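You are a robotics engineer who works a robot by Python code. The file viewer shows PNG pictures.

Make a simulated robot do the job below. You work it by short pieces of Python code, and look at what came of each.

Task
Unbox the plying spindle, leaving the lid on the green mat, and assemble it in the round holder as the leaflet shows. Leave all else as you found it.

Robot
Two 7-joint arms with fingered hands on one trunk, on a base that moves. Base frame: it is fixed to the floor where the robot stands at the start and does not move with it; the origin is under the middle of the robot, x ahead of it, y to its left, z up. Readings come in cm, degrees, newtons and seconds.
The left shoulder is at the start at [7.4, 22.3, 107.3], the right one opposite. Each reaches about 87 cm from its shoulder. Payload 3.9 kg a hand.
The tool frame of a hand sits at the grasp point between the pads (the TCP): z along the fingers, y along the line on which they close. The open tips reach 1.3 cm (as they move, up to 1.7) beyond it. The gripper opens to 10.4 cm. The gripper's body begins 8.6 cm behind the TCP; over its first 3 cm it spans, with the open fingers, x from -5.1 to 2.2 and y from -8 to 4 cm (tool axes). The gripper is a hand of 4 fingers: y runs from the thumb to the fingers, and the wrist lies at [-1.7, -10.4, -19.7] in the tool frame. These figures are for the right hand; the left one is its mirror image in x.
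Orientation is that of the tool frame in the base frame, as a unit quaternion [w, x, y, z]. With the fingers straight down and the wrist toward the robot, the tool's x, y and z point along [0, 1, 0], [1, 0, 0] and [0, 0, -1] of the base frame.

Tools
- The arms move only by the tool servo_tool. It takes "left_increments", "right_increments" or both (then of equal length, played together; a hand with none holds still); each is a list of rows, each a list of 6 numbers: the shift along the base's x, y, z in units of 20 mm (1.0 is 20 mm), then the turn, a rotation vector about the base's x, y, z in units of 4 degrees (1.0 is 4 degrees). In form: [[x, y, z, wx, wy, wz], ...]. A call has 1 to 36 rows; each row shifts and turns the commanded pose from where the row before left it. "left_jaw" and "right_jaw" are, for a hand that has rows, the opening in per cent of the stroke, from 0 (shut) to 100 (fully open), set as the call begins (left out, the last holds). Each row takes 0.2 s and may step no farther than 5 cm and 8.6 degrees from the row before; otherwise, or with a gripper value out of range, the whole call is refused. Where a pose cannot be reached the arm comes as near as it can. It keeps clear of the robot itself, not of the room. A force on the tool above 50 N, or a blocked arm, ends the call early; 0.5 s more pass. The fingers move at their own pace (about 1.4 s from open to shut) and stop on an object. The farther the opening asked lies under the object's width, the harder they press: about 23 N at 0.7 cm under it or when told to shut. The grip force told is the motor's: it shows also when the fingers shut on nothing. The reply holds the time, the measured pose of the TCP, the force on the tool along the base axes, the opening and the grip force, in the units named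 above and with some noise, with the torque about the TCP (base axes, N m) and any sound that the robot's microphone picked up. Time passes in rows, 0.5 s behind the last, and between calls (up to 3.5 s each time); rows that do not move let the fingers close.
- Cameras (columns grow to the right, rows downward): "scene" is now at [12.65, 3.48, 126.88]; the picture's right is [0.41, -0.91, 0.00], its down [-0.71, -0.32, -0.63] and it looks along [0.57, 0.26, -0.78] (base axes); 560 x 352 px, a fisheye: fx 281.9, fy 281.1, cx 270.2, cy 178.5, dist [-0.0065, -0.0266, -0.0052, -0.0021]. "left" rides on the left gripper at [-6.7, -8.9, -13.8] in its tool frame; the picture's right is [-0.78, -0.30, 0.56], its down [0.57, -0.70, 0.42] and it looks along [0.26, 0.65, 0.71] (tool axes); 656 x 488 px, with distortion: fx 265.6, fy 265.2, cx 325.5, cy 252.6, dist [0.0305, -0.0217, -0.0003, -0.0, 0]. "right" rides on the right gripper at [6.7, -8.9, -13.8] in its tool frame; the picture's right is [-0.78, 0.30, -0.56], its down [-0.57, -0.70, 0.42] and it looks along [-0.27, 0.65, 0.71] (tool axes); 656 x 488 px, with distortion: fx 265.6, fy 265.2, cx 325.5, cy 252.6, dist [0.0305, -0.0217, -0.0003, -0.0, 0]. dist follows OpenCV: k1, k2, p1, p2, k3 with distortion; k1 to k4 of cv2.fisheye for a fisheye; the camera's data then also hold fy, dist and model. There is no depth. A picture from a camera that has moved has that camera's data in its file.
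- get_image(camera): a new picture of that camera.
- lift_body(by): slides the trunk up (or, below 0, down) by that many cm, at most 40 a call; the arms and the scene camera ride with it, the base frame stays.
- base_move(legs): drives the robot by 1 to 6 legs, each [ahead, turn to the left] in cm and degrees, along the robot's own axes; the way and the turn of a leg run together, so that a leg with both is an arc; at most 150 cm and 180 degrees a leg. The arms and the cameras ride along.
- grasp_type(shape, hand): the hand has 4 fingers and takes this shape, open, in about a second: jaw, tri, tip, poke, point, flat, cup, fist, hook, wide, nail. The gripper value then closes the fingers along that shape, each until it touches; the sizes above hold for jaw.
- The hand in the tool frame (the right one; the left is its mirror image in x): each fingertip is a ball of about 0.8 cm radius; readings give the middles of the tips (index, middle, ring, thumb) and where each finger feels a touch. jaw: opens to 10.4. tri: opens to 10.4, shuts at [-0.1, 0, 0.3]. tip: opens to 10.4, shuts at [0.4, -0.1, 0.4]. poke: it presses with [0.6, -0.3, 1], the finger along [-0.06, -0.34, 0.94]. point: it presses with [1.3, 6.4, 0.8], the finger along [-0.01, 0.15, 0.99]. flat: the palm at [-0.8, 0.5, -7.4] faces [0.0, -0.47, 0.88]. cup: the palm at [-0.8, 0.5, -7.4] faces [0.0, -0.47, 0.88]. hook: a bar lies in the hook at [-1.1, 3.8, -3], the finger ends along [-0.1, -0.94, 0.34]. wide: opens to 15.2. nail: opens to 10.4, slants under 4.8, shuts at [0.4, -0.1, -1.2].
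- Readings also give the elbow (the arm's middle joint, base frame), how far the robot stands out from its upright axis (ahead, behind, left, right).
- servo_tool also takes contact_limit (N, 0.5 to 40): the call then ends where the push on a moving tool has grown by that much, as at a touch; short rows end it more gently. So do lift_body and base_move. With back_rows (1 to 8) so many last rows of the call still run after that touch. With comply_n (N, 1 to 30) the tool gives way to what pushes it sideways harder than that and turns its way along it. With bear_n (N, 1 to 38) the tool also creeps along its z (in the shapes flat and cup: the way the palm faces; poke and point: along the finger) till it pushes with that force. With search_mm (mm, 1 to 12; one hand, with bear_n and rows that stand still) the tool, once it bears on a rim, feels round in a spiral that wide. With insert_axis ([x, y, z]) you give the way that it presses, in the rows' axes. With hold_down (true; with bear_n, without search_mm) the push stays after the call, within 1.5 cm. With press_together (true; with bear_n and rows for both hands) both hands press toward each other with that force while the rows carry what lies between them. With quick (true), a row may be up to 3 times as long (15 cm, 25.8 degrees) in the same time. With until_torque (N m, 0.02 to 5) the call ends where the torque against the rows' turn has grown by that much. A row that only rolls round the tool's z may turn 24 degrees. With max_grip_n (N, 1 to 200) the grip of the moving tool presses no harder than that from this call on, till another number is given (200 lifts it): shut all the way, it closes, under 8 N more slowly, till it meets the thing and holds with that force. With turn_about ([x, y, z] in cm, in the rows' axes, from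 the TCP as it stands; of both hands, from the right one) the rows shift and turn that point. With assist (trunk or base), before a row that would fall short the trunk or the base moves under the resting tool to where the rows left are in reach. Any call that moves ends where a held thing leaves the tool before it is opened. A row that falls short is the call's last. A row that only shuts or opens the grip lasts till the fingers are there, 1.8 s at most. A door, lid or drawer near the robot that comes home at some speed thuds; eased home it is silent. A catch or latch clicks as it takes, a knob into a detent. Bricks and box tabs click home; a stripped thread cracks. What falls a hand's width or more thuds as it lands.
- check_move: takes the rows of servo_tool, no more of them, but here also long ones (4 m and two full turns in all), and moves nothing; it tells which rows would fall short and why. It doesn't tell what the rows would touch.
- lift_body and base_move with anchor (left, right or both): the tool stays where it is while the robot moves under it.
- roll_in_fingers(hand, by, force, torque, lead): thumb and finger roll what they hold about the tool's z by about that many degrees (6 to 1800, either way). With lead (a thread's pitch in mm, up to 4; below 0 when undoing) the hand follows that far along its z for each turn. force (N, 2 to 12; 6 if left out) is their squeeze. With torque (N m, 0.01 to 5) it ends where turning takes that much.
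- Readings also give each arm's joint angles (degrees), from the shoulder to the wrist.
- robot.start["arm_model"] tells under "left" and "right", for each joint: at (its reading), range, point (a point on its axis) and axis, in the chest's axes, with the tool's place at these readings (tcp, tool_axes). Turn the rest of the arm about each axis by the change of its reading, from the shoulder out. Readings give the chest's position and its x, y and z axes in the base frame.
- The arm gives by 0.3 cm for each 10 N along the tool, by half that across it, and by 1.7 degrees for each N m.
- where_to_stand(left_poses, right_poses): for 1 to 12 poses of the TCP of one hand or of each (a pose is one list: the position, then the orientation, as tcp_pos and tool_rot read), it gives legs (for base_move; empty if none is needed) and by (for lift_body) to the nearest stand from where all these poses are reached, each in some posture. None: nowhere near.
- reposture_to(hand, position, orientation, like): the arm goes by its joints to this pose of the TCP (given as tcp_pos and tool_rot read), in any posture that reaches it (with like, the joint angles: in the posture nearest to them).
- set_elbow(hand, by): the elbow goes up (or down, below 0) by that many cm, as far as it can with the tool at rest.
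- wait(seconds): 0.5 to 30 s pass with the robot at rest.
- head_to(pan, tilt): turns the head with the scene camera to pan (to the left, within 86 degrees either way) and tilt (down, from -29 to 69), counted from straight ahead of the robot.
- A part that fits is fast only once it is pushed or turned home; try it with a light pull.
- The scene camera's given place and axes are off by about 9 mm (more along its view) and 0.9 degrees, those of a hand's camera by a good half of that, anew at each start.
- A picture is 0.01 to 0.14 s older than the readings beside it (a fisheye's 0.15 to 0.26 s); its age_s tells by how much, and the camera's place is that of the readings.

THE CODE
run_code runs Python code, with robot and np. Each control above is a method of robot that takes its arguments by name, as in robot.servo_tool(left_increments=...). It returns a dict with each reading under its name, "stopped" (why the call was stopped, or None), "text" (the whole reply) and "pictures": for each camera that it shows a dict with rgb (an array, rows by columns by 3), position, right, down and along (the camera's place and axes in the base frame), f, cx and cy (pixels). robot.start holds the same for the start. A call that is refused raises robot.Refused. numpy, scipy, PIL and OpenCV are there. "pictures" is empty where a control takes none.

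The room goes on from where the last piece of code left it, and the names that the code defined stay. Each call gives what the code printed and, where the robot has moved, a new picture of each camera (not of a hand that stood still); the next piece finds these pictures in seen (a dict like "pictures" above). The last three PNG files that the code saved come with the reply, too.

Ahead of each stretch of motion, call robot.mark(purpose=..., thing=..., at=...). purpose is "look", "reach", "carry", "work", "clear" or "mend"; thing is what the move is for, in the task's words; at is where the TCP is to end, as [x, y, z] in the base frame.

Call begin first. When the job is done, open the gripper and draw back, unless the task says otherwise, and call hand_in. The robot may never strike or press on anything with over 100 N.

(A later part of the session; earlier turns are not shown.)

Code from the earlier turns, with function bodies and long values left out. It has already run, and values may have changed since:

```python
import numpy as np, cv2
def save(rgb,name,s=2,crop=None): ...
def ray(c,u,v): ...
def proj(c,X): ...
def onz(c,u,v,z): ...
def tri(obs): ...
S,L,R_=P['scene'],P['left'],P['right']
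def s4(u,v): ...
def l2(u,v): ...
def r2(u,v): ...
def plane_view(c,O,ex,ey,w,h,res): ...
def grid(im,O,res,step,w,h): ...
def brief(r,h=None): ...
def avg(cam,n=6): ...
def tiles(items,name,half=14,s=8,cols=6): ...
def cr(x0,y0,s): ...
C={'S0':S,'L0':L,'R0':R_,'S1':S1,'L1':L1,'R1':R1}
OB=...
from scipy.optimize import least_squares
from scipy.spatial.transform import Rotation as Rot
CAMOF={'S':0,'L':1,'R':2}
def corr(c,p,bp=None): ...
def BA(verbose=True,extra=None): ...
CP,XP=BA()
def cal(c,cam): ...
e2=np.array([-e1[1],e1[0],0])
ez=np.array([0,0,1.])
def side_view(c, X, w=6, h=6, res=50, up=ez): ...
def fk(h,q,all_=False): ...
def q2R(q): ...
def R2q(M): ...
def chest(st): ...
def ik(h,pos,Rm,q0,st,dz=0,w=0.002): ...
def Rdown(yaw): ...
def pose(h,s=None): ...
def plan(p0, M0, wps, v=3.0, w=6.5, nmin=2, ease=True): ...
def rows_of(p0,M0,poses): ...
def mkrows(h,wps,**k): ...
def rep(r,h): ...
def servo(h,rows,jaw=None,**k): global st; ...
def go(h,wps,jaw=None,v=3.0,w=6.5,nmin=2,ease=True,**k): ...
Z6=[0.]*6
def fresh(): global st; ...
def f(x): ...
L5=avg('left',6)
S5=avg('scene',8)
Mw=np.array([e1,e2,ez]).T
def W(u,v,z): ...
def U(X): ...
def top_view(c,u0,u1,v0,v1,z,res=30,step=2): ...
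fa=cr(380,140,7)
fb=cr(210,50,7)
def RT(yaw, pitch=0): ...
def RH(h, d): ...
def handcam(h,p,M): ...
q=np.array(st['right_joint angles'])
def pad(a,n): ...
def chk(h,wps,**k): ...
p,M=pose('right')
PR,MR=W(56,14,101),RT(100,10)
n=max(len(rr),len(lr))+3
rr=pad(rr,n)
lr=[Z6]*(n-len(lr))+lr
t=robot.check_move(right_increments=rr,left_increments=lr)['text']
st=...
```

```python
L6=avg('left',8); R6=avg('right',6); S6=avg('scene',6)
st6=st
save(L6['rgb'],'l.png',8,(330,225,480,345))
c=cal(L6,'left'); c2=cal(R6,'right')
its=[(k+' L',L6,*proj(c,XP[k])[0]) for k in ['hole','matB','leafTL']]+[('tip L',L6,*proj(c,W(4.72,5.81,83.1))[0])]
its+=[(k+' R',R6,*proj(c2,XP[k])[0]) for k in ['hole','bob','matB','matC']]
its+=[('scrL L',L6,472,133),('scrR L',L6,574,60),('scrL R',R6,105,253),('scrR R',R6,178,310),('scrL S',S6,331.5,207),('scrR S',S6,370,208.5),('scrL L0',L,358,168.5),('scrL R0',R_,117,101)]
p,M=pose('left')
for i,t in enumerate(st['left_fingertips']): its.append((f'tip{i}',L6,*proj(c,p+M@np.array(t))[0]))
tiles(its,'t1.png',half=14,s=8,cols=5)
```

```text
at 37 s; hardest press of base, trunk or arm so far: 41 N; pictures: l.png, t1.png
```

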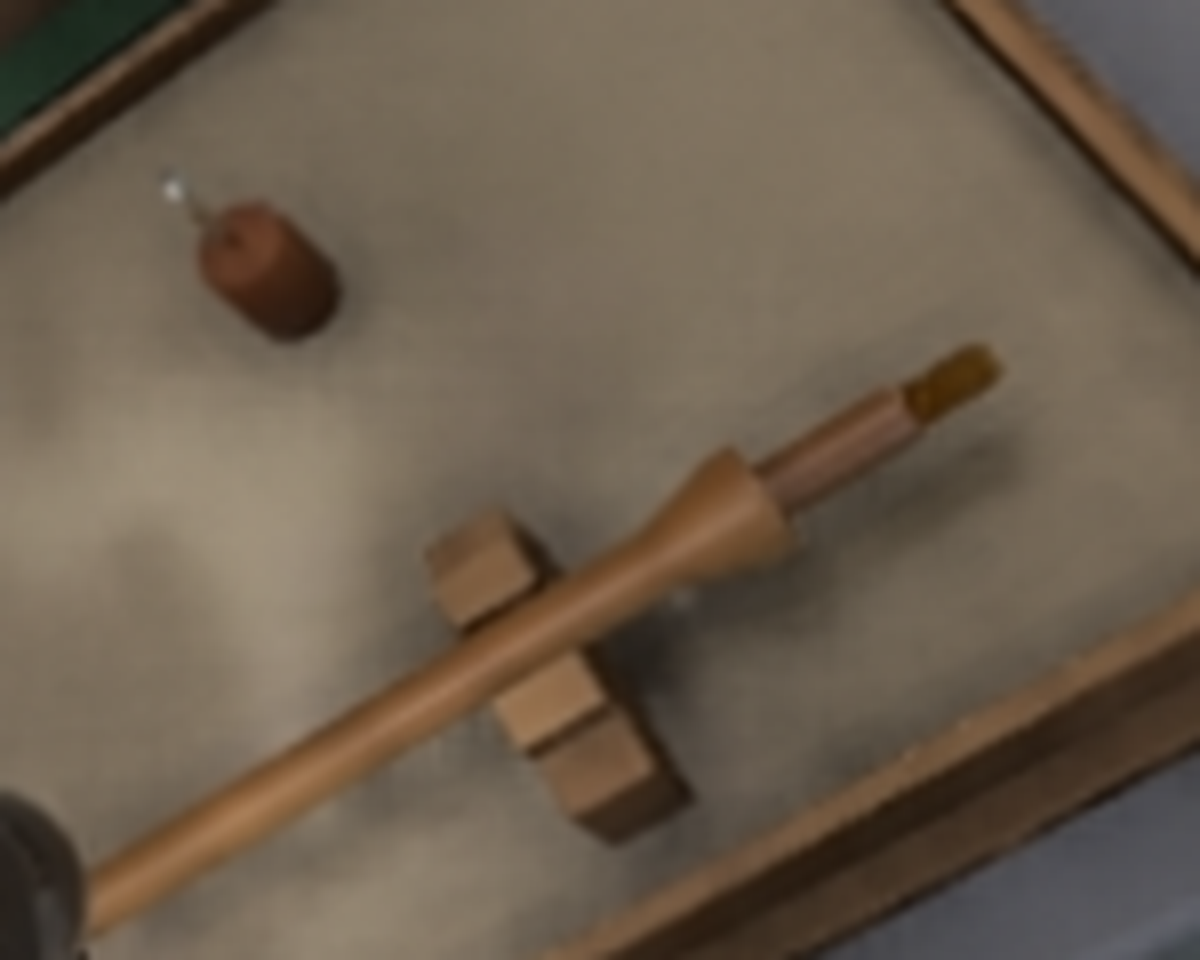

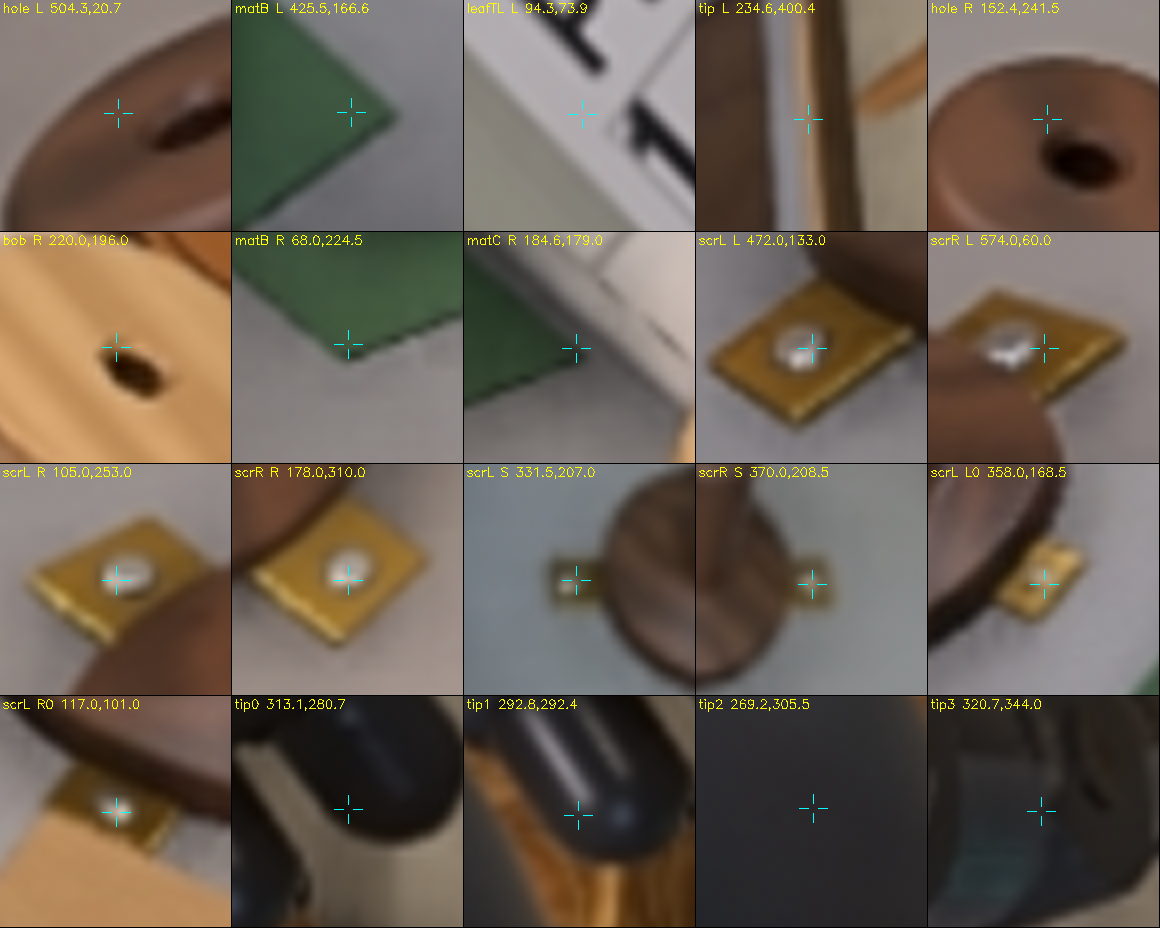

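```python
C.update({'L6':L6,'R6':R6,'S6':S6,'L5':L5,'S5':S5})
def add(k,n,uv): OB.setdefault(k,{})[n]=tuple(uv)
fl6=cr(330,225,8); f_l=cr(440,40,5); f_s=cr(160,130,7)
add('hole','L6',(514.6,22.3)); add('hole','R6',(156.6,247.0)); add('hole','R2',(486.3,388.3))
add('matB','L6',(431.6,167.0)); add('matB','R6',(68.0,226.7)); add('matC','R6',(185.6,180.3)); add('bob','R6',(222.0,199.2))
add('leafTL','L6',(77.5,62))
for k,v in {'lidA':(22.5,304.6),'lidD':(194.2,182.2),'labA':(80.8,287.7),'labB':(224.3,374.8),'labC':(250.9,332.4),'labD':(127.9,249.9),'matD':(261.8,138.8)}.items(): add(k,'R2',v)
add('scrL','L6',(470.8,132.8)); add('scrL','R6',(106.3,252.3)); add('scrL','S6',(330.9,207.3)); add('scrL','R0',(116.9,100.8))
add('scrR','L6',(570.0,59.6)); add('scrR','R6',(178.0,308.8)); add('scrR','S6',(369.8,208.6))
add('stip','L5',f_l(815,1168)); add('stip','S5',f_s(196,767)); add('stip','L6',(241.0,399.3))
add('stop','L6',fl6(992,358)); add('stop','S5',f_s(917,819))
add('captop','L6',fl6(236,243)); add('captop','S5',f_s(741,645))
add('whole','L5',f_l(904,802)); add('whole','S5',f_s(431,617))
add('knob2','R6',(37,60.5)); add('knob2','L6',(262.5,175)); add('knob2','S6',(249.5,159.3))
add('l2B','R6',(64,177)); add('l2B','L6',(392,139)); add('l2B','S6',(304.5,176.5))
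add('l2C','R6',(174,150.5)); add('l2C','L6',(345,89.5)); add('l2C','S6',(306.5,149))
add('trB','R6',(38,216)); add('trB','L6',(524,294)); add('trB','S6',(302,265))
its=[(k+' '+n,C[n],*OB[k][n]) for k in ['leafTL','knob2','l2B','l2C','trB','stip','stop'] for n in OB[k]]
tiles(its,'t1.png',half=12)
```

```text
at 37 s; hardest press of base, trunk or arm so far: 41 N; pictures: t1.png
```

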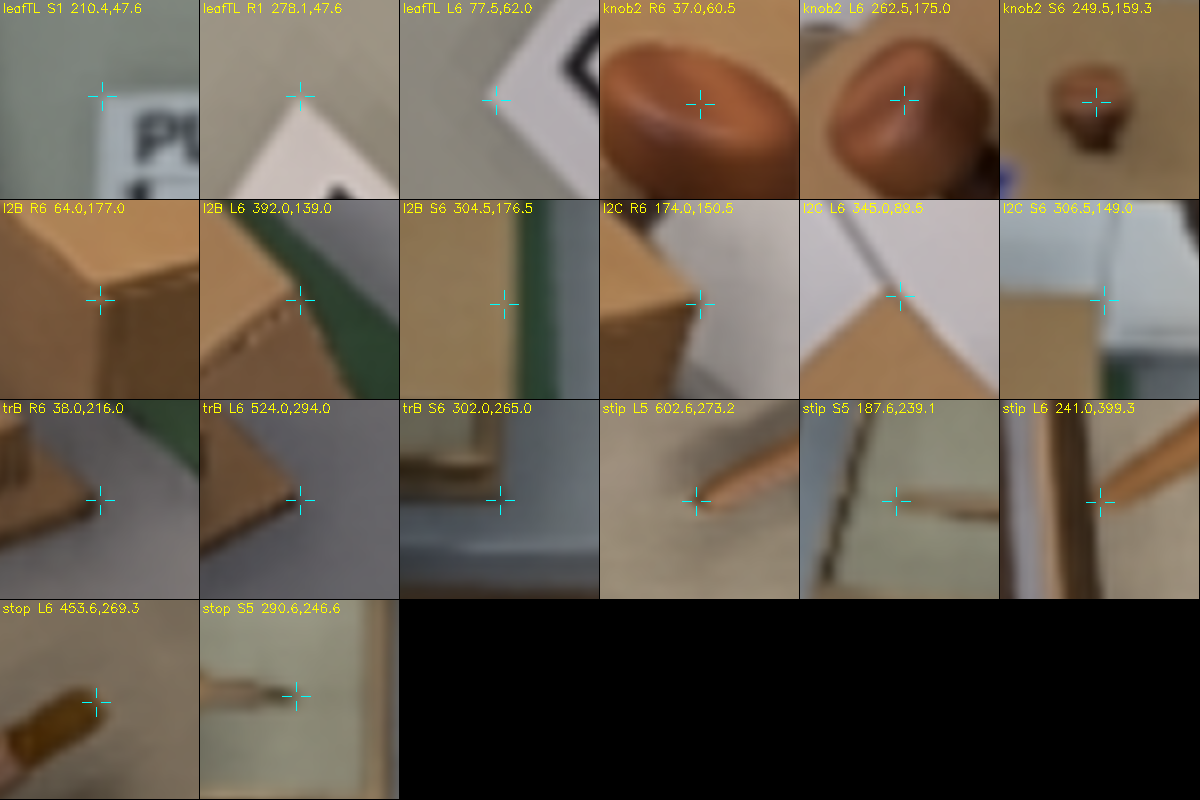

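```python
OB.pop('knob2'); OB.pop('trB')
add('leafTL','L6',(76.8,62)); add('l2B','R6',(64.2,175.6)); add('l2B','L6',(391.4,138.0)); OB['l2B'].pop('S6')
add('l2C','R6',(173.9,150.2)); add('l2C','L6',(344.2,88.3)); add('l2C','S6',(305.9,148.6))
PLANES=[['lidA','lidB','lidC','lidD','labA','labB','labC','labD'],['matA','matB','matC','matD'],['scrL','scrR'],['l2B','l2C']]
def BA2(sv=(0.06,0.1),fit_f=False,verbose=True,extra=None):
    names=list(OB); views=[n for n in C]; X0=np.array([tri([(corr(C[n],CP[CAMOF[n[0]]]),*uv) for n,uv in OB[k].items()])[0] for k in names])
    nv=len(views)
    def res(x,out=False):
        P_=x[:18].reshape(3,6); bp=x[18:21]; ff=x[21:24]; V=x[24:24+6*nv].reshape(nv,6); X=dict(zip(names,x[24+6*nv:].reshape(-1,3)))
        cc={}
        for i,n in enumerate(views):
            c=corr(C[n],P_[CAMOF[n[0]]]+V[i],bp if n[1:]=='0' else None); k=1+ff[CAMOF[n[0]]]/100
            c['f']*=k; c['fy']*=k; cc[n]=c
        rs=[];rep_={}
        for n in views:
            ks=[k for k in names if n in OB[k]]
            if not ks: continue
            E=proj(cc[n],[X[k] for k in ks])-np.array([OB[k][n] for k in ks]); rs+=list(E.ravel()/0.5)
            for k,e in zip(ks,E): rep_[k,n]=e
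        for i,(s1,s2) in enumerate([(0.6,0.6),(0.35,0.35),(0.35,0.35)]): rs+=list(P_[i,:3]/s1)+list(P_[i,3:]/s2)
        rs+=list(bp/np.array([0.3,0.3,0.2]))+list(ff/(1.0 if fit_f else 0.001))+list((V[:,:3]/sv[0]).ravel())+list((V[:,3:]/sv[1]).ravel())
        for pl in PLANES:
            z=np.array([X[k][2] for k in pl]); rs+=list((z-z.mean())/0.03)
        if extra: rs+=extra(P_,X,cc)
        return (P_,bp,ff,V,X,rep_,cc) if out else np.array(rs)
    s=least_squares(res,np.r_[CP.ravel(),np.zeros(6+6*nv),X0.ravel()],loss='soft_l1',f_scale=2)
    P_,bp,ff,V,X,rep_,cc=res(s.x,True)
    if verbose:
        print('cost',s.cost); print(P_.round(2),bp.round(2),ff.round(2)); print({n:V[i].round(2).tolist() for i,n in enumerate(views)})
        print('rms px',np.sqrt(np.mean([e@e for e in rep_.values()])), [(k,e.round(1).tolist()) for k,e in rep_.items() if np.hypot(*e)>1.2])
        print({k:U(X[k]).tolist() for k in names})
    return P_,X,cc,ff
a=BA2(); b=BA2(fit_f=True)
```

```text
cost 44.17855264512055
[[-1.01 -0.28 -0.2  -0.3  -0.69  0.03]
 [ 0.31 -0.16 -0.39 -0.25  0.73 -0.33]
 [-0.23 -0.04  0.23  0.25 -0.22 -0.02]] [-0.3   0.1  -0.04] [-0.  0. -0.]
{'S0': [-0.05, -0.0, -0.0, -0.01, -0.15, 0.03], 'L0': [0.04, 0.03, 0.02, -0.07, 0.09, 0.04], 'R0': [0.06, -0.02, -0.0, 0.07, 0.06, 0.04], 'S1': [0.02, 0.02, -0.0, -0.04, 0.05, -0.0], 'L1': [0.01, -0.01, -0.01, 0.01, -0.0, -0.03], 'R1': [-0.03, 0.01, -0.03, 0.03, -0.1, -0.05], 'R2': [-0.02, -0.0, 0.04, -0.06, -0.01, 0.01], 'L6': [-0.04, 0.0, -0.02, 0.0, -0.03, -0.0], 'R6': [-0.0, 0.0, 0.0, -0.02, 0.03, -0.01], 'S6': [0.01, -0.0, 0.0, 0.01, 0.03, -0.02], 'L5': [-0.0, -0.02, 0.0, 0.03, -0.01, -0.03], 'S5': [0.01, -0.01, -0.0, 0.03, 0.02, -0.01]}
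rms px 0.4151661794321219 [(('lidD', 'S1'), [-1.5, -0.3])]
{'lidA': [1.82, 2.88, 85.7], 'lidB': [29.76, 2.78, 85.72], 'lidC': [29.66, 16.83, 85.71], 'lidD': [1.95, 16.88, 85.7], 'matA': [0.46, 18.06, 79.89], 'matB': [31.93, 18.02, 79.88], 'matC': [31.93, 35.53, 79.88], 'matD': [0.49, 35.64, 79.88], 'leafTL': [3.29, 51.13, 106.25], 'hole': [41.61, 18.3, 87.19], 'bob': [41.19, 28.3, 88.73], 'labA': [3.09, 5.1, 85.72], 'labD': [3.07, 8.59, 85.73], 'labB': [13.55, 5.11, 85.73], 'labC': [13.54, 8.55, 85.72], 'scrL': [36.64, 18.29, 80.14], 'scrR': [46.64, 18.28, 80.14], 'stip': [4.6, 5.71, 82.74], 'stop': [26.94, 5.76, 82.68], 'captop': [21.27, 11.61, 82.92], 'whole': [11.28, 11.67, 83.18], 'l2B': [29.9, 19.07, 85.39], 'l2C': [30.3, 33.03, 85.4]}
cost 43.7350177654135
[[-1.01 -0.29 -0.14 -0.3  -0.69  0.03]
 [ 0.3  -0.13 -0.48 -0.17  0.77 -0.33]
 [-0.23 -0.05  0.26  0.24 -0.21 -0.01]] [-0.31  0.11 -0.03] [-0.08  0.43 -0.14]
{'S0': [-0.05, -0.0, -0.0, -0.01, -0.15, 0.03], 'L0': [0.04, 0.03, 0.01, -0.07, 0.08, 0.03], 'R0': [0.06, -0.02, 0.0, 0.07, 0.07, 0.05], 'S1': [0.02, 0.02, -0.0, -0.04, 0.05, -0.0], 'L1': [0.01, -0.01, -0.01, 0.02, 0.01, -0.02], 'R1': [-0.03, 0.01, -0.03, 0.03, -0.1, -0.05], 'R2': [-0.02, 0.0, 0.03, -0.06, -0.02, 0.01], 'L6': [-0.04, 0.0, -0.02, -0.0, -0.03, -0.0], 'R6': [-0.01, 0.01, 0.0, -0.02, 0.03, -0.01], 'S6': [0.01, -0.0, 0.0, 0.01, 0.03, -0.02], 'L5': [-0.0, -0.02, 0.0, 0.03, -0.01, -0.03], 'S5': [0.01, -0.01, 0.0, 0.03, 0.02, -0.01]}
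rms px 0.41036099563711975 [(('lidD', 'S1'), [-1.5, -0.3])]
{'lidA': [1.83, 2.88, 85.7], 'lidB': [29.77, 2.79, 85.72], 'lidC': [29.67, 16.84, 85.71], 'lidD': [1.95, 16.89, 85.7], 'matA': [0.47, 18.08, 79.9], 'matB': [31.93, 18.02, 79.89], 'matC': [31.93, 35.53, 79.89], 'matD': [0.5, 35.65, 79.89], 'leafTL': [3.25, 51.27, 106.21], 'hole': [41.62, 18.29, 87.2], 'bob': [41.19, 28.3, 88.73], 'labA': [3.1, 5.11, 85.72], 'labD': [3.08, 8.59, 85.73], 'labB': [13.55, 5.12, 85.73], 'labC': [13.55, 8.55, 85.72], 'scrL': [36.64, 18.29, 80.15], 'scrR': [46.65, 18.28, 80.15], 'stip': [4.6, 5.73, 82.72], 'stop': [26.93, 5.72, 82.75], 'captop': [21.28, 11.59, 82.94], 'whole': [11.28, 11.69, 83.17], 'l2B': [29.9, 19.07, 85.39], 'l2C': [30.3, 33.03, 85.4]}
at 37 s; hardest press of base, trunk or arm so far: 41 N; pictures: none, as the robot has not moved
```

```python
CP,XP,CC,_=a
st=st6
g=W(18.3,5.74,83.0)
robot.mark(purpose="reach",thing="the spindle's shaft in the box",at=[float(x) for x in g])
go('left',[(g,RT(90))],v=1.4,contact_limit=5)
if st['stopped'] is None:
    servo('left',[Z6],jaw=0,max_grip_n=12)
print(U(pose('left')[0]))
```

```text
t=40.6 stopped=stopped in row 6 (left hand): the force on the tool changed by as much as was asked; the commanded pose now lies on the row's line, as far along as the tool got pos=[62.9, 15.57, 83.11] rot=[0.002, -0.174, 0.985, -0.001] F=[0.2, 0.4, -0.3] T=[0.01, 0.02, 0.03] w=3.06 f=0.0
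   q [16.8, 38.9, -57.1, 135.6, 1.1, -92.3, 66.8] elbow [43.46, -20.23, 92.29] tips [[-0.84, 2.14, 0.39], [1.07, 2.36, 0.43], [3.07, 2.28, 0.0], [-0.07, -2.35, 0.21]]
   > left joints allow a turn about the tool's z of: [270.0, -30.0]
   > stopped in row 6 (left hand): the force on the tool changed by as much as was asked; the commanded pose now lies on the row's line, as far along as the tool got
[18.54  5.85 83.11]
at 41 s; hardest press of base, trunk or arm so far: 41 N; pictures: scene, left
```

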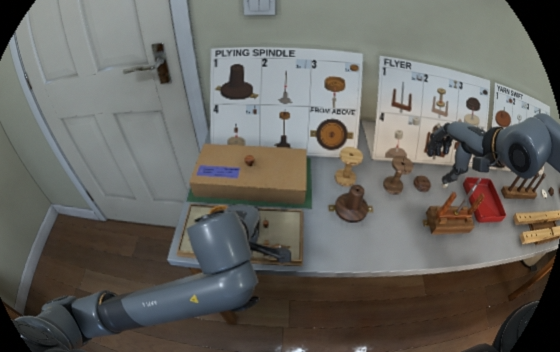

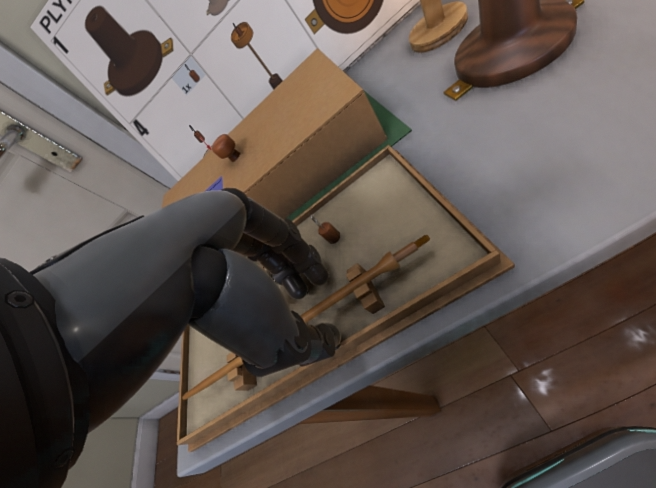

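```python
L7=avg('left',6); c=cal(L7,'left'); st7=st
its=[(k,L7,*proj(c,XP[k])[0]) for k in ['stip','stop','captop','scrL','matB','l2B']]
tiles(its,'t1.png',half=12)
save(L7['rgb'],'l.png',6,(250,200,450,380))
p,M=pose('left')
for k in ('stip','stop'): print(k,(M.T@(XP[k]-p)).round(2))
```

```text
stip [13.95 -0.16  0.32]
stop [-8.4  -0.08  0.46]
at 41 s; hardest press of base, trunk or arm so far: 41 N; pictures: t1.png, l.png
```

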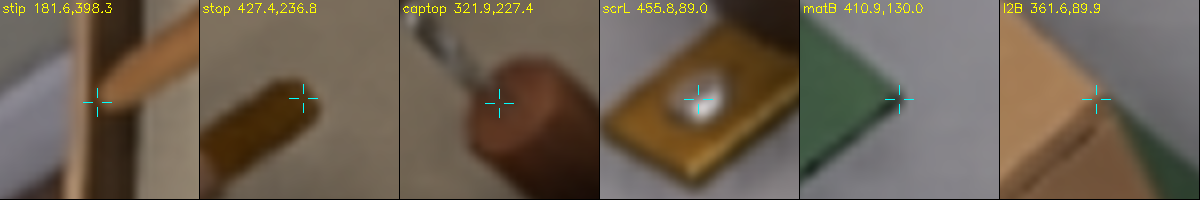

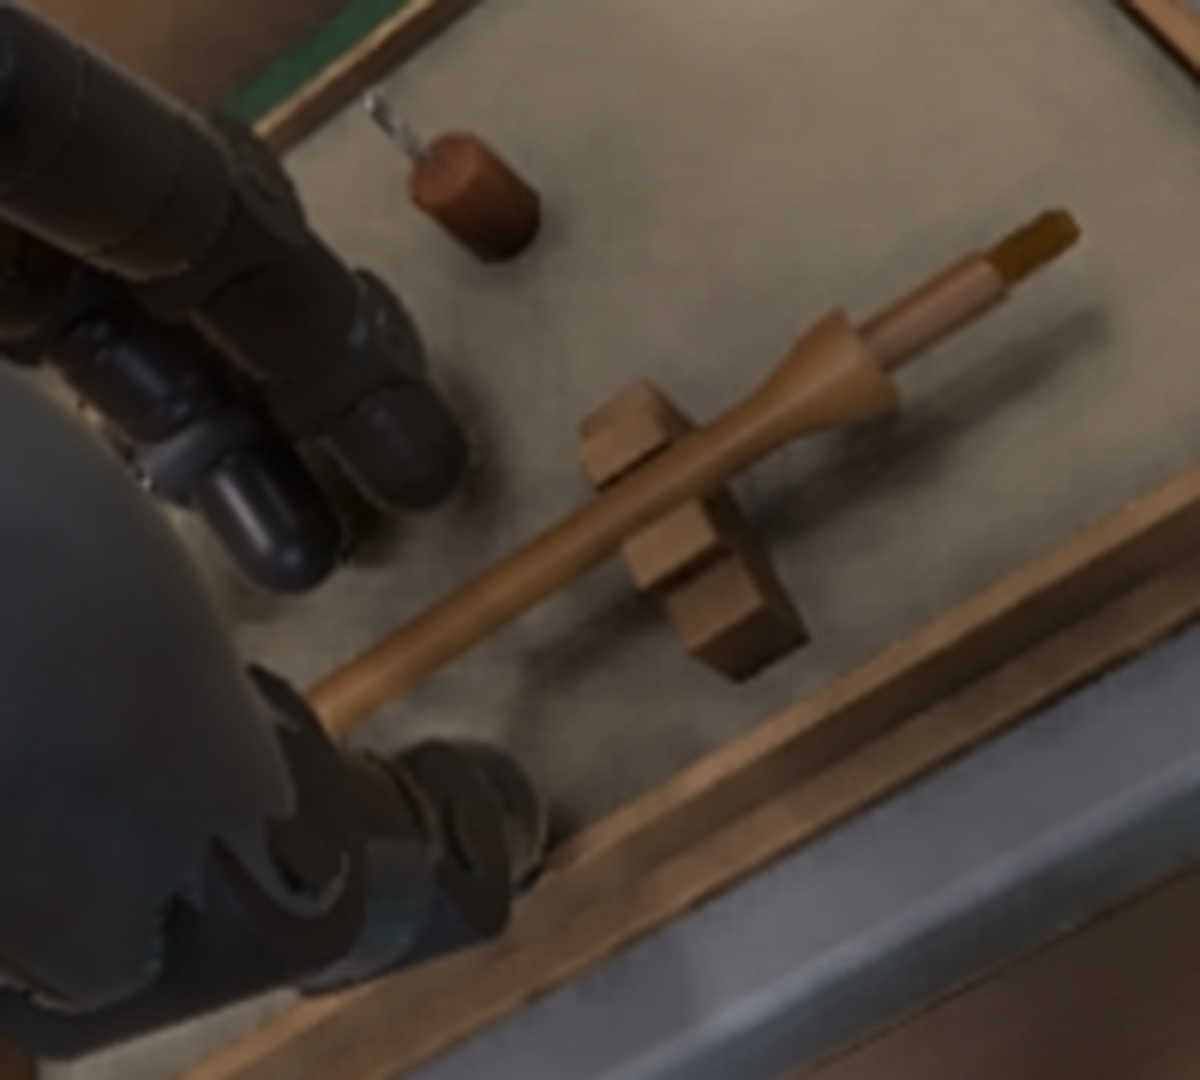

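```python
robot.mark(purpose="reach",thing="the spindle's shaft in the box",at=[float(x) for x in W(18.5,5.8,82.95)])
d=(-0.05*e2-0.15*ez)/2/2
servo('left',[[float(x) for x in d]+[0,0,0]]*2+[Z6]*4,jaw=0,max_grip_n=12)
print(U(pose('left')[0]))
```

```text
t=42.8 stopped=None pos=[62.89, 15.42, 82.9] rot=[0.001, -0.173, 0.985, 0.0] F=[0.5, -0.6, -1.1] T=[0.04, -0.02, -0.1] w=0.22 f=11.7
   q [16.6, 39.1, -57.3, 135.6, 0.9, -92.0, 66.7] elbow [43.18, -20.45, 92.31] tips [[-0.65, 0.6, 0.37], [1.09, 0.61, 0.4], [3.02, 0.58, 0.11], [0.03, -1.1, 0.23]]
   > left_mean force: [-0.12, -0.13, -0.05]
   > left_touch: [[-0.68, 0.15, 0.11], [1.12, 0.03, 0.07], [2.95, 0.0, 0.07], [0.02, -0.5, -0.01]]
   > right_mean force: [-0.06, -0.09, 0.11]
   > left joints allow a turn about the tool's z of: [270.0, -30.0]
[18.48  5.72 82.9 ]
at 43 s; hardest press of base, trunk or arm so far: 41 N; pictures: scene, left
```

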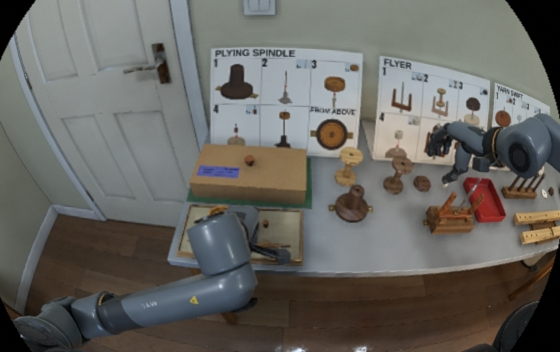

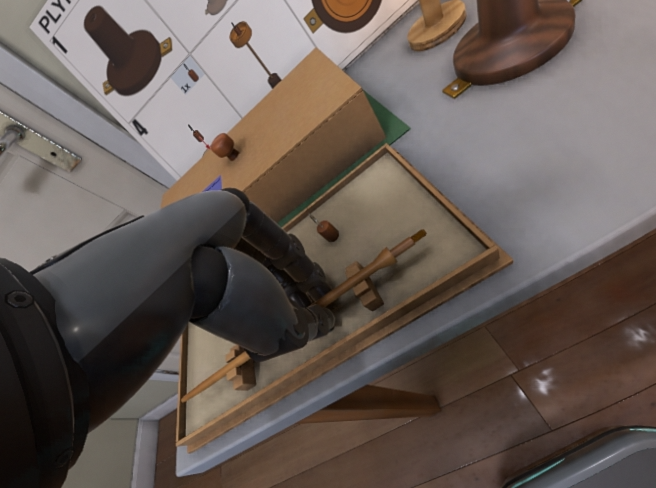

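```python
p,M=pose('left')
def Rth(th): return Rot.from_rotvec(-e2*np.radians(th)).as_matrix()@RT(90)
print(np.abs(Rth(90)-RH('left',0)).max())
wps=[(p+ez*2.5,RT(90)),(W(20,6.5,90),Rth(8)),(W(28.5,11,98.7),Rth(42)),(W(41.6,18.4,103.2),Rth(90))]
ps=plan(p,M,wps,v=2.4,w=6.0)
print(len(ps),[U(a+b@np.array([13.9,-0.2,0])).round(0).tolist() for a,b in ps[::2]])
rows=rows_of(p,M,ps)
t=robot.check_move(left_increments=rows+[[0,0,-1.1,0,0,0]]*4)['text']; print(t)
if t.startswith('every row'):
    robot.mark(purpose="carry",thing="the shaft, to the round holder",at=[float(x) for x in W(41.6,18.4,103.2)])
    servo('left',rows)
```

```text
2.243981748503225e-16
21 [[5.0, 6.0, 83.0], [5.0, 6.0, 85.0], [6.0, 6.0, 88.0], [9.0, 7.0, 89.0], [13.0, 9.0, 89.0], [18.0, 11.0, 89.0], [24.0, 13.0, 89.0], [30.0, 14.0, 89.0], [36.0, 16.0, 89.0], [40.0, 18.0, 89.0], [42.0, 18.0, 89.0]]
every row is in reach
left fingertips at the last pose, as now bent (base frame): [[80.4, 36.0, 95.1], [80.4, 36.0, 93.3], [80.1, 35.9, 91.4], [80.8, 34.3, 94.4]]
t=47.4 stopped=None pos=[80.28, 35.23, 103.14] rot=[0.696, -0.125, 0.697, 0.12] F=[-0.2, 0.2, 0.0] T=[0.0, 0.05, -0.02] w=0.0 f=12.3
   q [22.0, 10.8, -42.4, 110.3, 24.3, -26.5, 91.3] elbow [54.1, -11.55, 88.85] tips [[-0.79, 0.26, 0.41], [1.18, 0.07, 0.4], [2.94, 0.0, 0.04], [0.14, -0.6, 0.36]]
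   > left_touch: [[-0.54, 0.16, -1.1], -, [3.11, 0.79, -1.81], -]
   > left joints allow a turn about the tool's z of: [360.0, -130.0]
at 47 s; hardest press of base, trunk or arm so far: 41 N; pictures: scene, left
```

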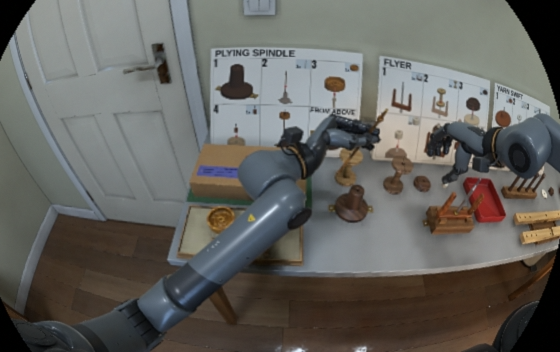

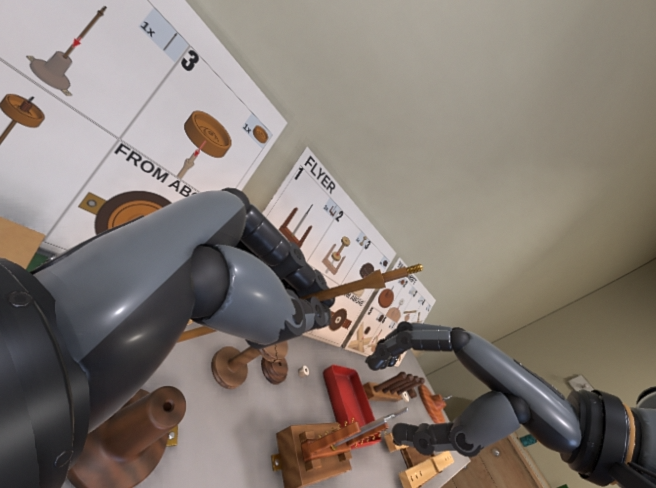

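```python
L8=avg('left',4); R8=avg('right',4); S8=avg('scene',4)
save(L8['rgb'],'l.png',4,(130,220,450,450)); save(R8['rgb'],'r.png',3,(0,0,360,340)); save(S8['rgb'],'s.png',7,(290,90,430,240))
```

```text
at 47 s; hardest press of base, trunk or arm so far: 41 N; pictures: l.png, r.png, s.png
```

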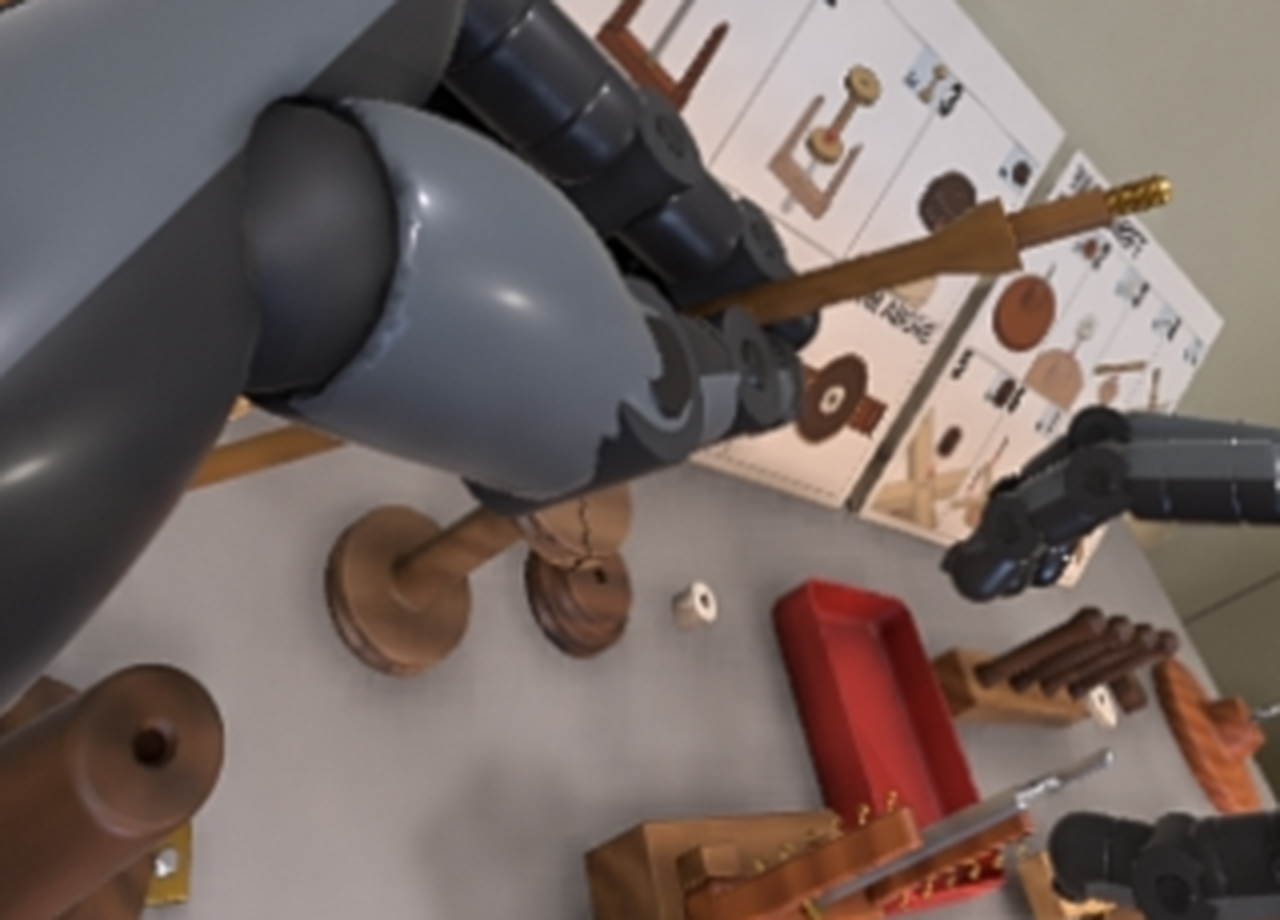

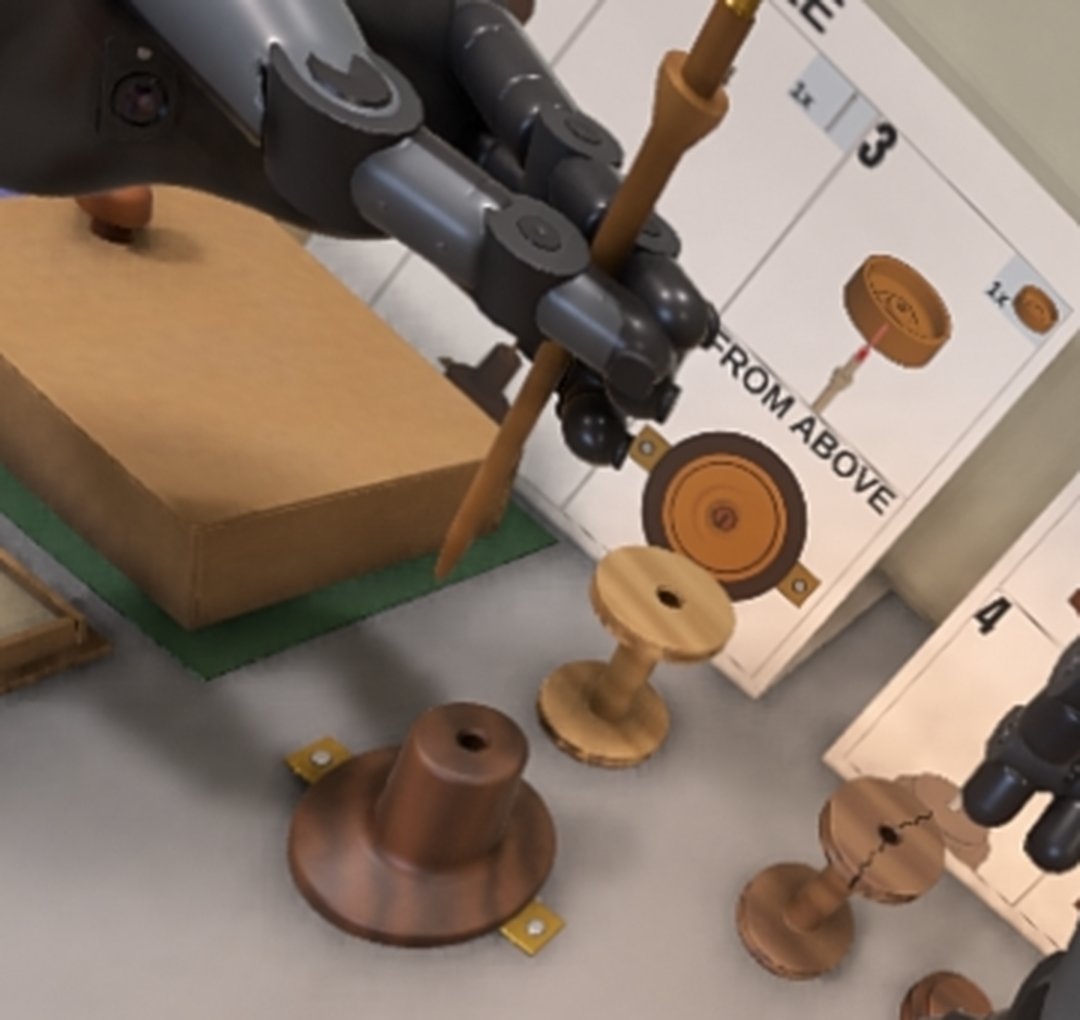

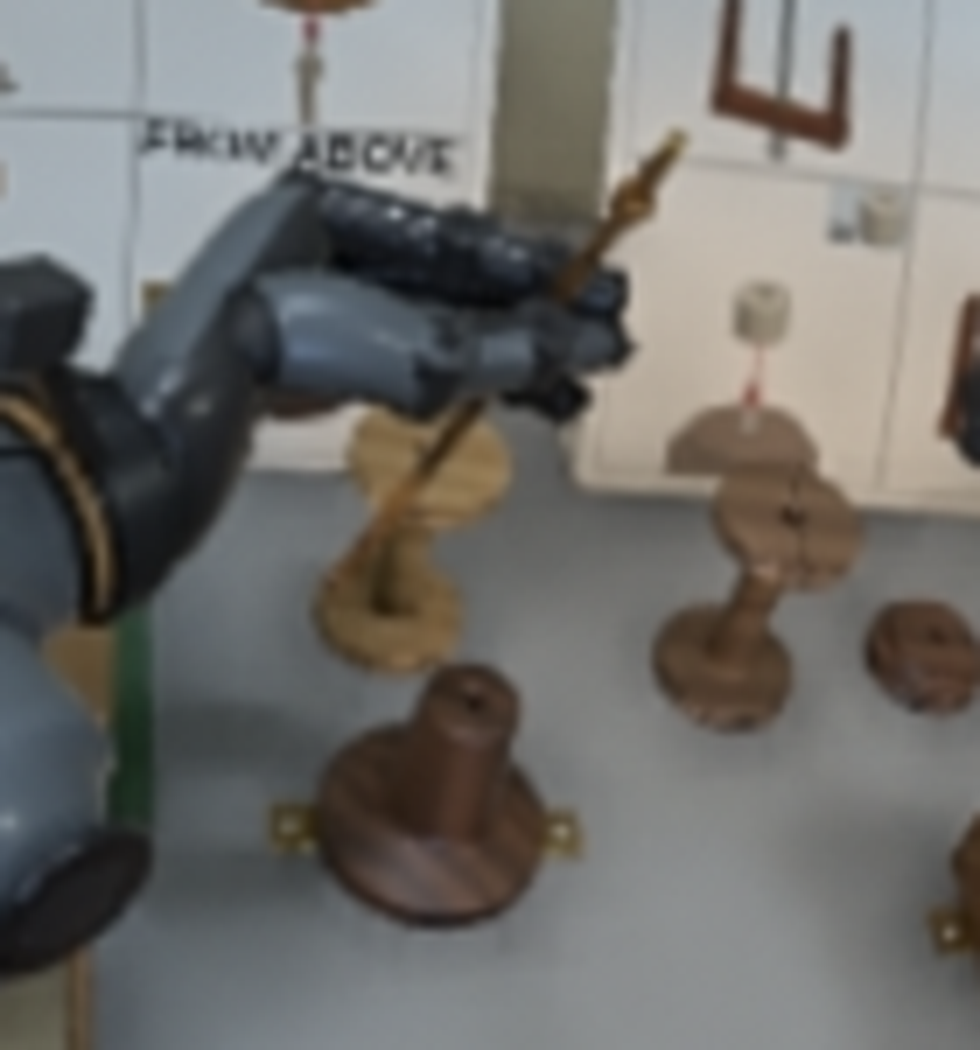

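```python
st8=st
cl,crr,cs=cal(L8,'left'),cal(R8,'right'),cal(S8,'scene')
fl=cr(130,220,4); fr=cr(0,0,3); fs=cr(290,90,7)
def linefit(A0,B0,ptobs,lineobs):
    def f(x):
        A,B=x[:3],x[3:]; r=[]
        for c,which,uv in ptobs: r+=list(proj(c,A if which==0 else B)[0]-uv)
        for c,uv in lineobs:
            o,d=ray(c,*uv); n=np.cross(A-o,B-o); n/=np.linalg.norm(n); r.append(c['f']*(n@d))
        r.append((np.linalg.norm(A-B)-22.34)*10)
        return np.array(r)
    s=least_squares(f,np.r_[A0,B0]); return s.x[:3],s.x[3:],s.fun.round(1)
A,B,e=linefit(W(38,20,89),W(42,17,111),
  [(crr,0,fr(439,580)),(cl,1,fl(1170,188)),(cs,1,fs(678,134))],
  [(crr,fr(741,8)),(crr,fr(630,215)),(crr,fr(530,400)),(cl,fl(220,464)),(cl,fl(300,443)),(cl,fl(850,277)),(cs,fs(440,455)),(cs,fs(585,265))])
p,M=pose('left')
print(U(A),U(B),e); print('tool',(M.T@(A-p)).round(2),(M.T@(B-p)).round(2))
ax=(B-A)/np.linalg.norm(B-A); print('tilt',np.degrees(np.arccos(ax[2])),(Mw.T@ax).round(3))
its=[('hole L',L8,*proj(cl,XP['hole'])[0]),('hole R',R8,*proj(crr,XP['hole'])[0]),('A R',R8,*proj(crr,A)[0]),('B L',L8,*proj(cl,B)[0]),('A S',S8,*proj(cs,A)[0]),('B S',S8,*proj(cs,B)[0])]
tiles(its,'t1.png',half=12)
```

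```text
[36.96 21.09 88.99] [ 42.24  16.89 110.26] [-0.5  0.4 -0.3 -0.8  2.4  0.7  0.7  0.4 -0.4  0.3  0.8 -0.1 -0.9 -1.5
 -0.3]
tool [14.14  2.82 -4.62] [-7.11 -1.51  0.6 ]
tilt 17.583746771525192 [ 0.236 -0.188  0.953]
at 47 s; hardest press of base, trunk or arm so far: 41 N; pictures: t1.png
```

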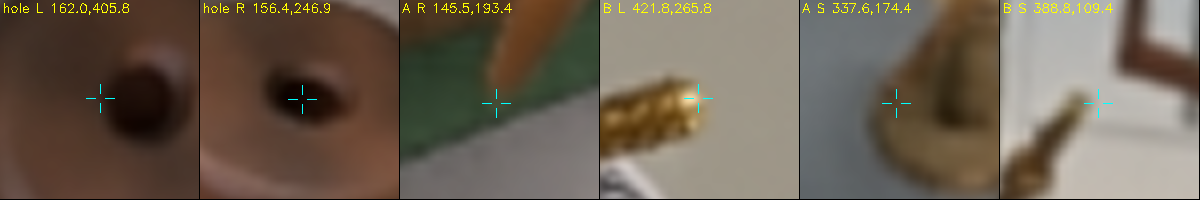

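```python
C.update({'L7':L7,'L8':L8})
add('hole','L8',(167.8,405.8)); add('scrR','L8',fl(166,862))
add('nut','L8',fl(705,601)); add('nut','S1',fa(457,297)); add('nut','R1',(429.5,426.5))
add('ftip','L8',fl(1110,757)); add('ftip','S1',fa(700,265)); add('ftip','L0',fb(215,108)); add('ftip','R6',(431,435))
add('fbase','L8',fl(587,853)); add('fbase','R6',(288,390.5)); add('fbase','S1',fa(348,463))
add('leafTR','L8',(287.5,121)); add('leafTR','R6',(375,93.5)); add('leafTR','S6',(362.5,52.5)); add('leafTR','R2',(608,181.5))
add('flyTL','L8',(307,147)); add('flyTL','R6',(398,114.5)); add('flyTL','S6',(379,55)); add('flyTL','R2',(604,203))
add('flyTR','L8',fl(1066,132)); add('flyTR','S6',(493.5,77))
add('stip','L7',(181.8,398.9)); add('stop','L7',(428.3,236.6)); add('captop','L7',(322.2,227.2)); add('scrL','L7',(455.9,89.1)); add('matB','L7',(411.0,130.0)); add('l2B','L7',(361.8,89.8))
its=[(k+' '+n,C[n],*OB[k][n]) for k in ['nut','ftip','fbase','leafTR','flyTL','flyTR'] for n in OB[k]]+[('scrR',L8,*OB['scrR']['L8']),('hole',L8,*OB['hole']['L8'])]
tiles(its,'t1.png',half=12)
```

```text
at 47 s; hardest press of base, trunk or arm so far: 41 N; pictures: t1.png
```

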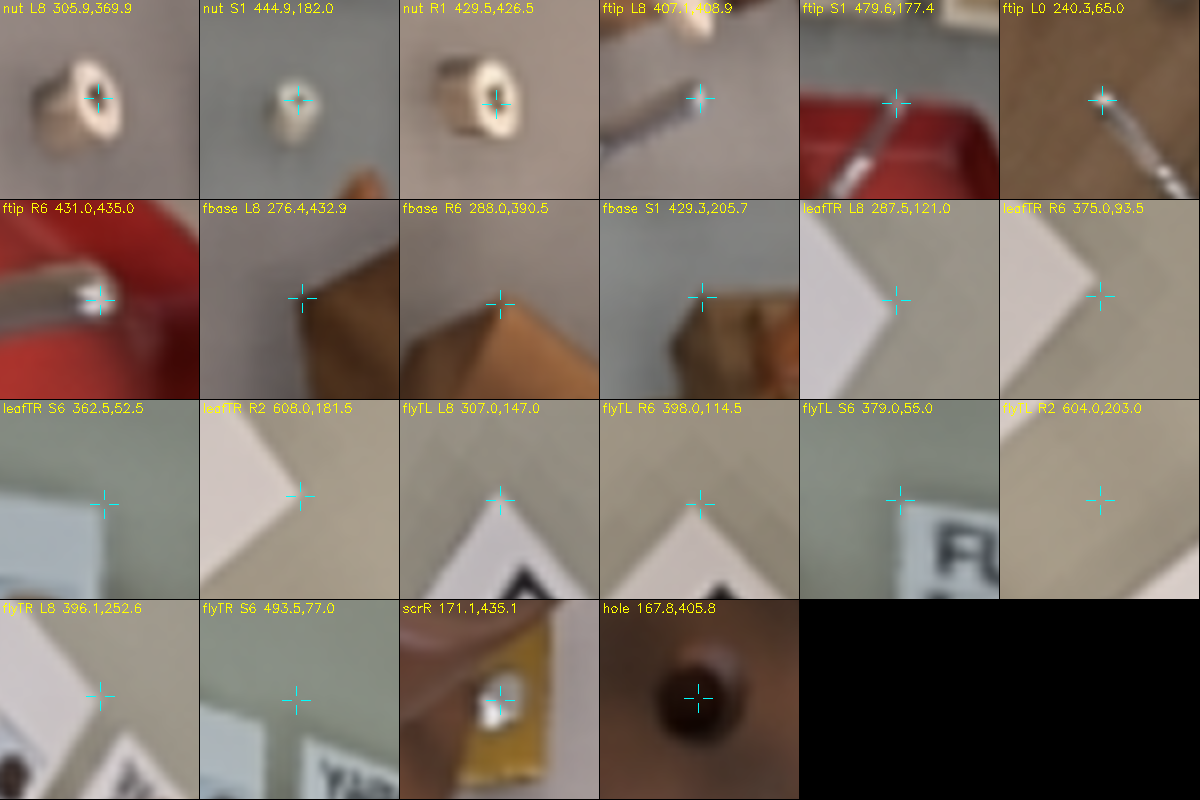

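```python
add('nut','R1',(429.7,425.9)); add('ftip','R6',(431.0,433.6)); add('fbase','R6',(289.0,389.7)); add('fbase','L8',(275.9,432.8))
add('leafTR','L8',(287.2,121.2)); add('leafTR','R6',(374.8,91.8)); add('leafTR','S6',(362.1,52.0)); add('leafTR','R2',(608.2,181.3))
add('flyTL','L8',(307.0,146.7)); add('flyTL','R6',(397.2,114.8)); add('flyTL','S6',(379.0,55.2)); OB['flyTL'].pop('R2')
add('flyTR','L8',(396.1,253.3)); add('flyTR','S6',(489.6,79.8))
add('hole','R6',(156.7,246.6)); add('hole','L8',(168.0,405.7))
a=BA2(sv=(0.08,0.15)); CP,XP,CC,_=a
cl,crr,cs=CC['L8'],cal(R8,'right'),cal(S8,'scene')
A,B,e=linefit(A,B,
  [(crr,0,(145.0,192.8)),(cl,1,(422,266.6)),(cs,1,(386.4,108.6))],
  [(crr,fr(741,8)),(crr,fr(630,215)),(crr,fr(530,400)),(cl,fl(220,464)),(cl,fl(300,443)),(cl,fl(850,277)),(cs,fs(440,455)),(cs,fs(585,265))])
p,M=pose('left')
print(U(A),U(B),e); print('tool',(M.T@(A-p)).round(2),(M.T@(B-p)).round(2))
ax=(B-A)/np.linalg.norm(B-A); print('tilt',np.degrees(np.arccos(ax[2])),(Mw.T@ax).round(3))
```

```text
cost 101.31034522712089
[[-0.77 -0.36 -0.39 -0.26 -0.78  0.19]
 [ 0.22 -0.26 -0.61 -0.09  0.8  -0.32]
 [-0.07 -0.04  0.03  0.22 -0.1   0.06]] [-0.16  0.2  -0.01] [ 0.  0. -0.]
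{'S0': [-0.08, -0.01, -0.01, -0.02, -0.2, 0.03], 'L0': [0.03, 0.02, 0.05, -0.12, 0.07, 0.05], 'R0': [0.07, -0.0, -0.01, 0.12, 0.06, 0.05], 'S1': [0.03, 0.02, -0.01, -0.05, 0.04, -0.0], 'L1': [0.02, -0.02, -0.0, -0.04, -0.04, -0.04], 'R1': [-0.03, 0.02, -0.05, 0.04, -0.11, -0.06], 'R2': [-0.02, -0.04, 0.05, -0.05, 0.01, -0.09], 'L6': [-0.02, -0.01, -0.04, -0.03, -0.03, 0.01], 'R6': [-0.02, 0.02, 0.02, -0.07, 0.02, 0.11], 'S6': [0.02, -0.01, 0.02, 0.01, 0.06, 0.0], 'L5': [-0.0, -0.02, 0.0, 0.04, -0.01, -0.04], 'S5': [0.01, -0.01, -0.0, 0.04, 0.03, -0.02], 'L7': [-0.01, 0.0, 0.01, 0.03, 0.02, 0.06], 'L8': [-0.0, 0.01, -0.04, 0.11, 0.1, -0.09]}
rms px 1.0413633690982667 [(('lidD', 'S1'), [-1.5, -0.2]), (('fbase', 'S1'), [-2.5, 2.0]), (('fbase', 'L8'), [0.9, -10.2])]
{'lidA': [1.92, 2.86, 85.93], 'lidB': [29.89, 2.72, 85.95], 'lidC': [29.8, 16.79, 85.95], 'lidD': [2.07, 16.87, 85.94], 'matA': [0.58, 18.06, 80.14], 'matB': [32.07, 17.98, 80.13], 'matC': [32.11, 35.5, 80.13], 'matD': [0.63, 35.65, 80.14], 'leafTL': [3.46, 51.14, 106.53], 'hole': [41.76, 18.24, 87.48], 'bob': [41.35, 28.24, 88.95], 'labA': [3.19, 5.08, 85.96], 'labD': [3.18, 8.57, 85.96], 'labB': [13.66, 5.08, 85.97], 'labC': [13.66, 8.52, 85.96], 'scrL': [36.78, 18.23, 80.42], 'scrR': [46.78, 18.2, 80.42], 'stip': [4.73, 5.7, 82.99], 'stop': [27.06, 5.74, 82.88], 'captop': [21.41, 11.52, 83.25], 'whole': [11.43, 11.65, 83.47], 'l2B': [30.04, 19.04, 85.64], 'l2C': [30.48, 33.0, 85.66], 'nut': [72.36, 27.25, 81.34], 'ftip': [69.43, 14.18, 97.62], 'fbase': [64.06, 19.16, 79.46], 'leafTR': [45.5, 51.47, 106.54], 'flyTL': [50.53, 51.11, 106.52], 'flyTR': [92.93, 51.27, 106.53]}
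[36.95 21.14 89.09] [ 42.27  17.   110.38] [-0.1  0.1 -0.2 -0.5  1.1  0.4  0.3  0.2 -0.2 -0.1  0.4 -0.4 -0.1 -0.4
 -0.1]
tool [14.05  2.88 -4.64] [-7.23 -1.4   0.64]
tilt 17.58814419821281 [ 0.238 -0.186  0.953]
at 47 s; hardest press of base, trunk or arm so far: 41 N; pictures: none, as the robot has not moved
```

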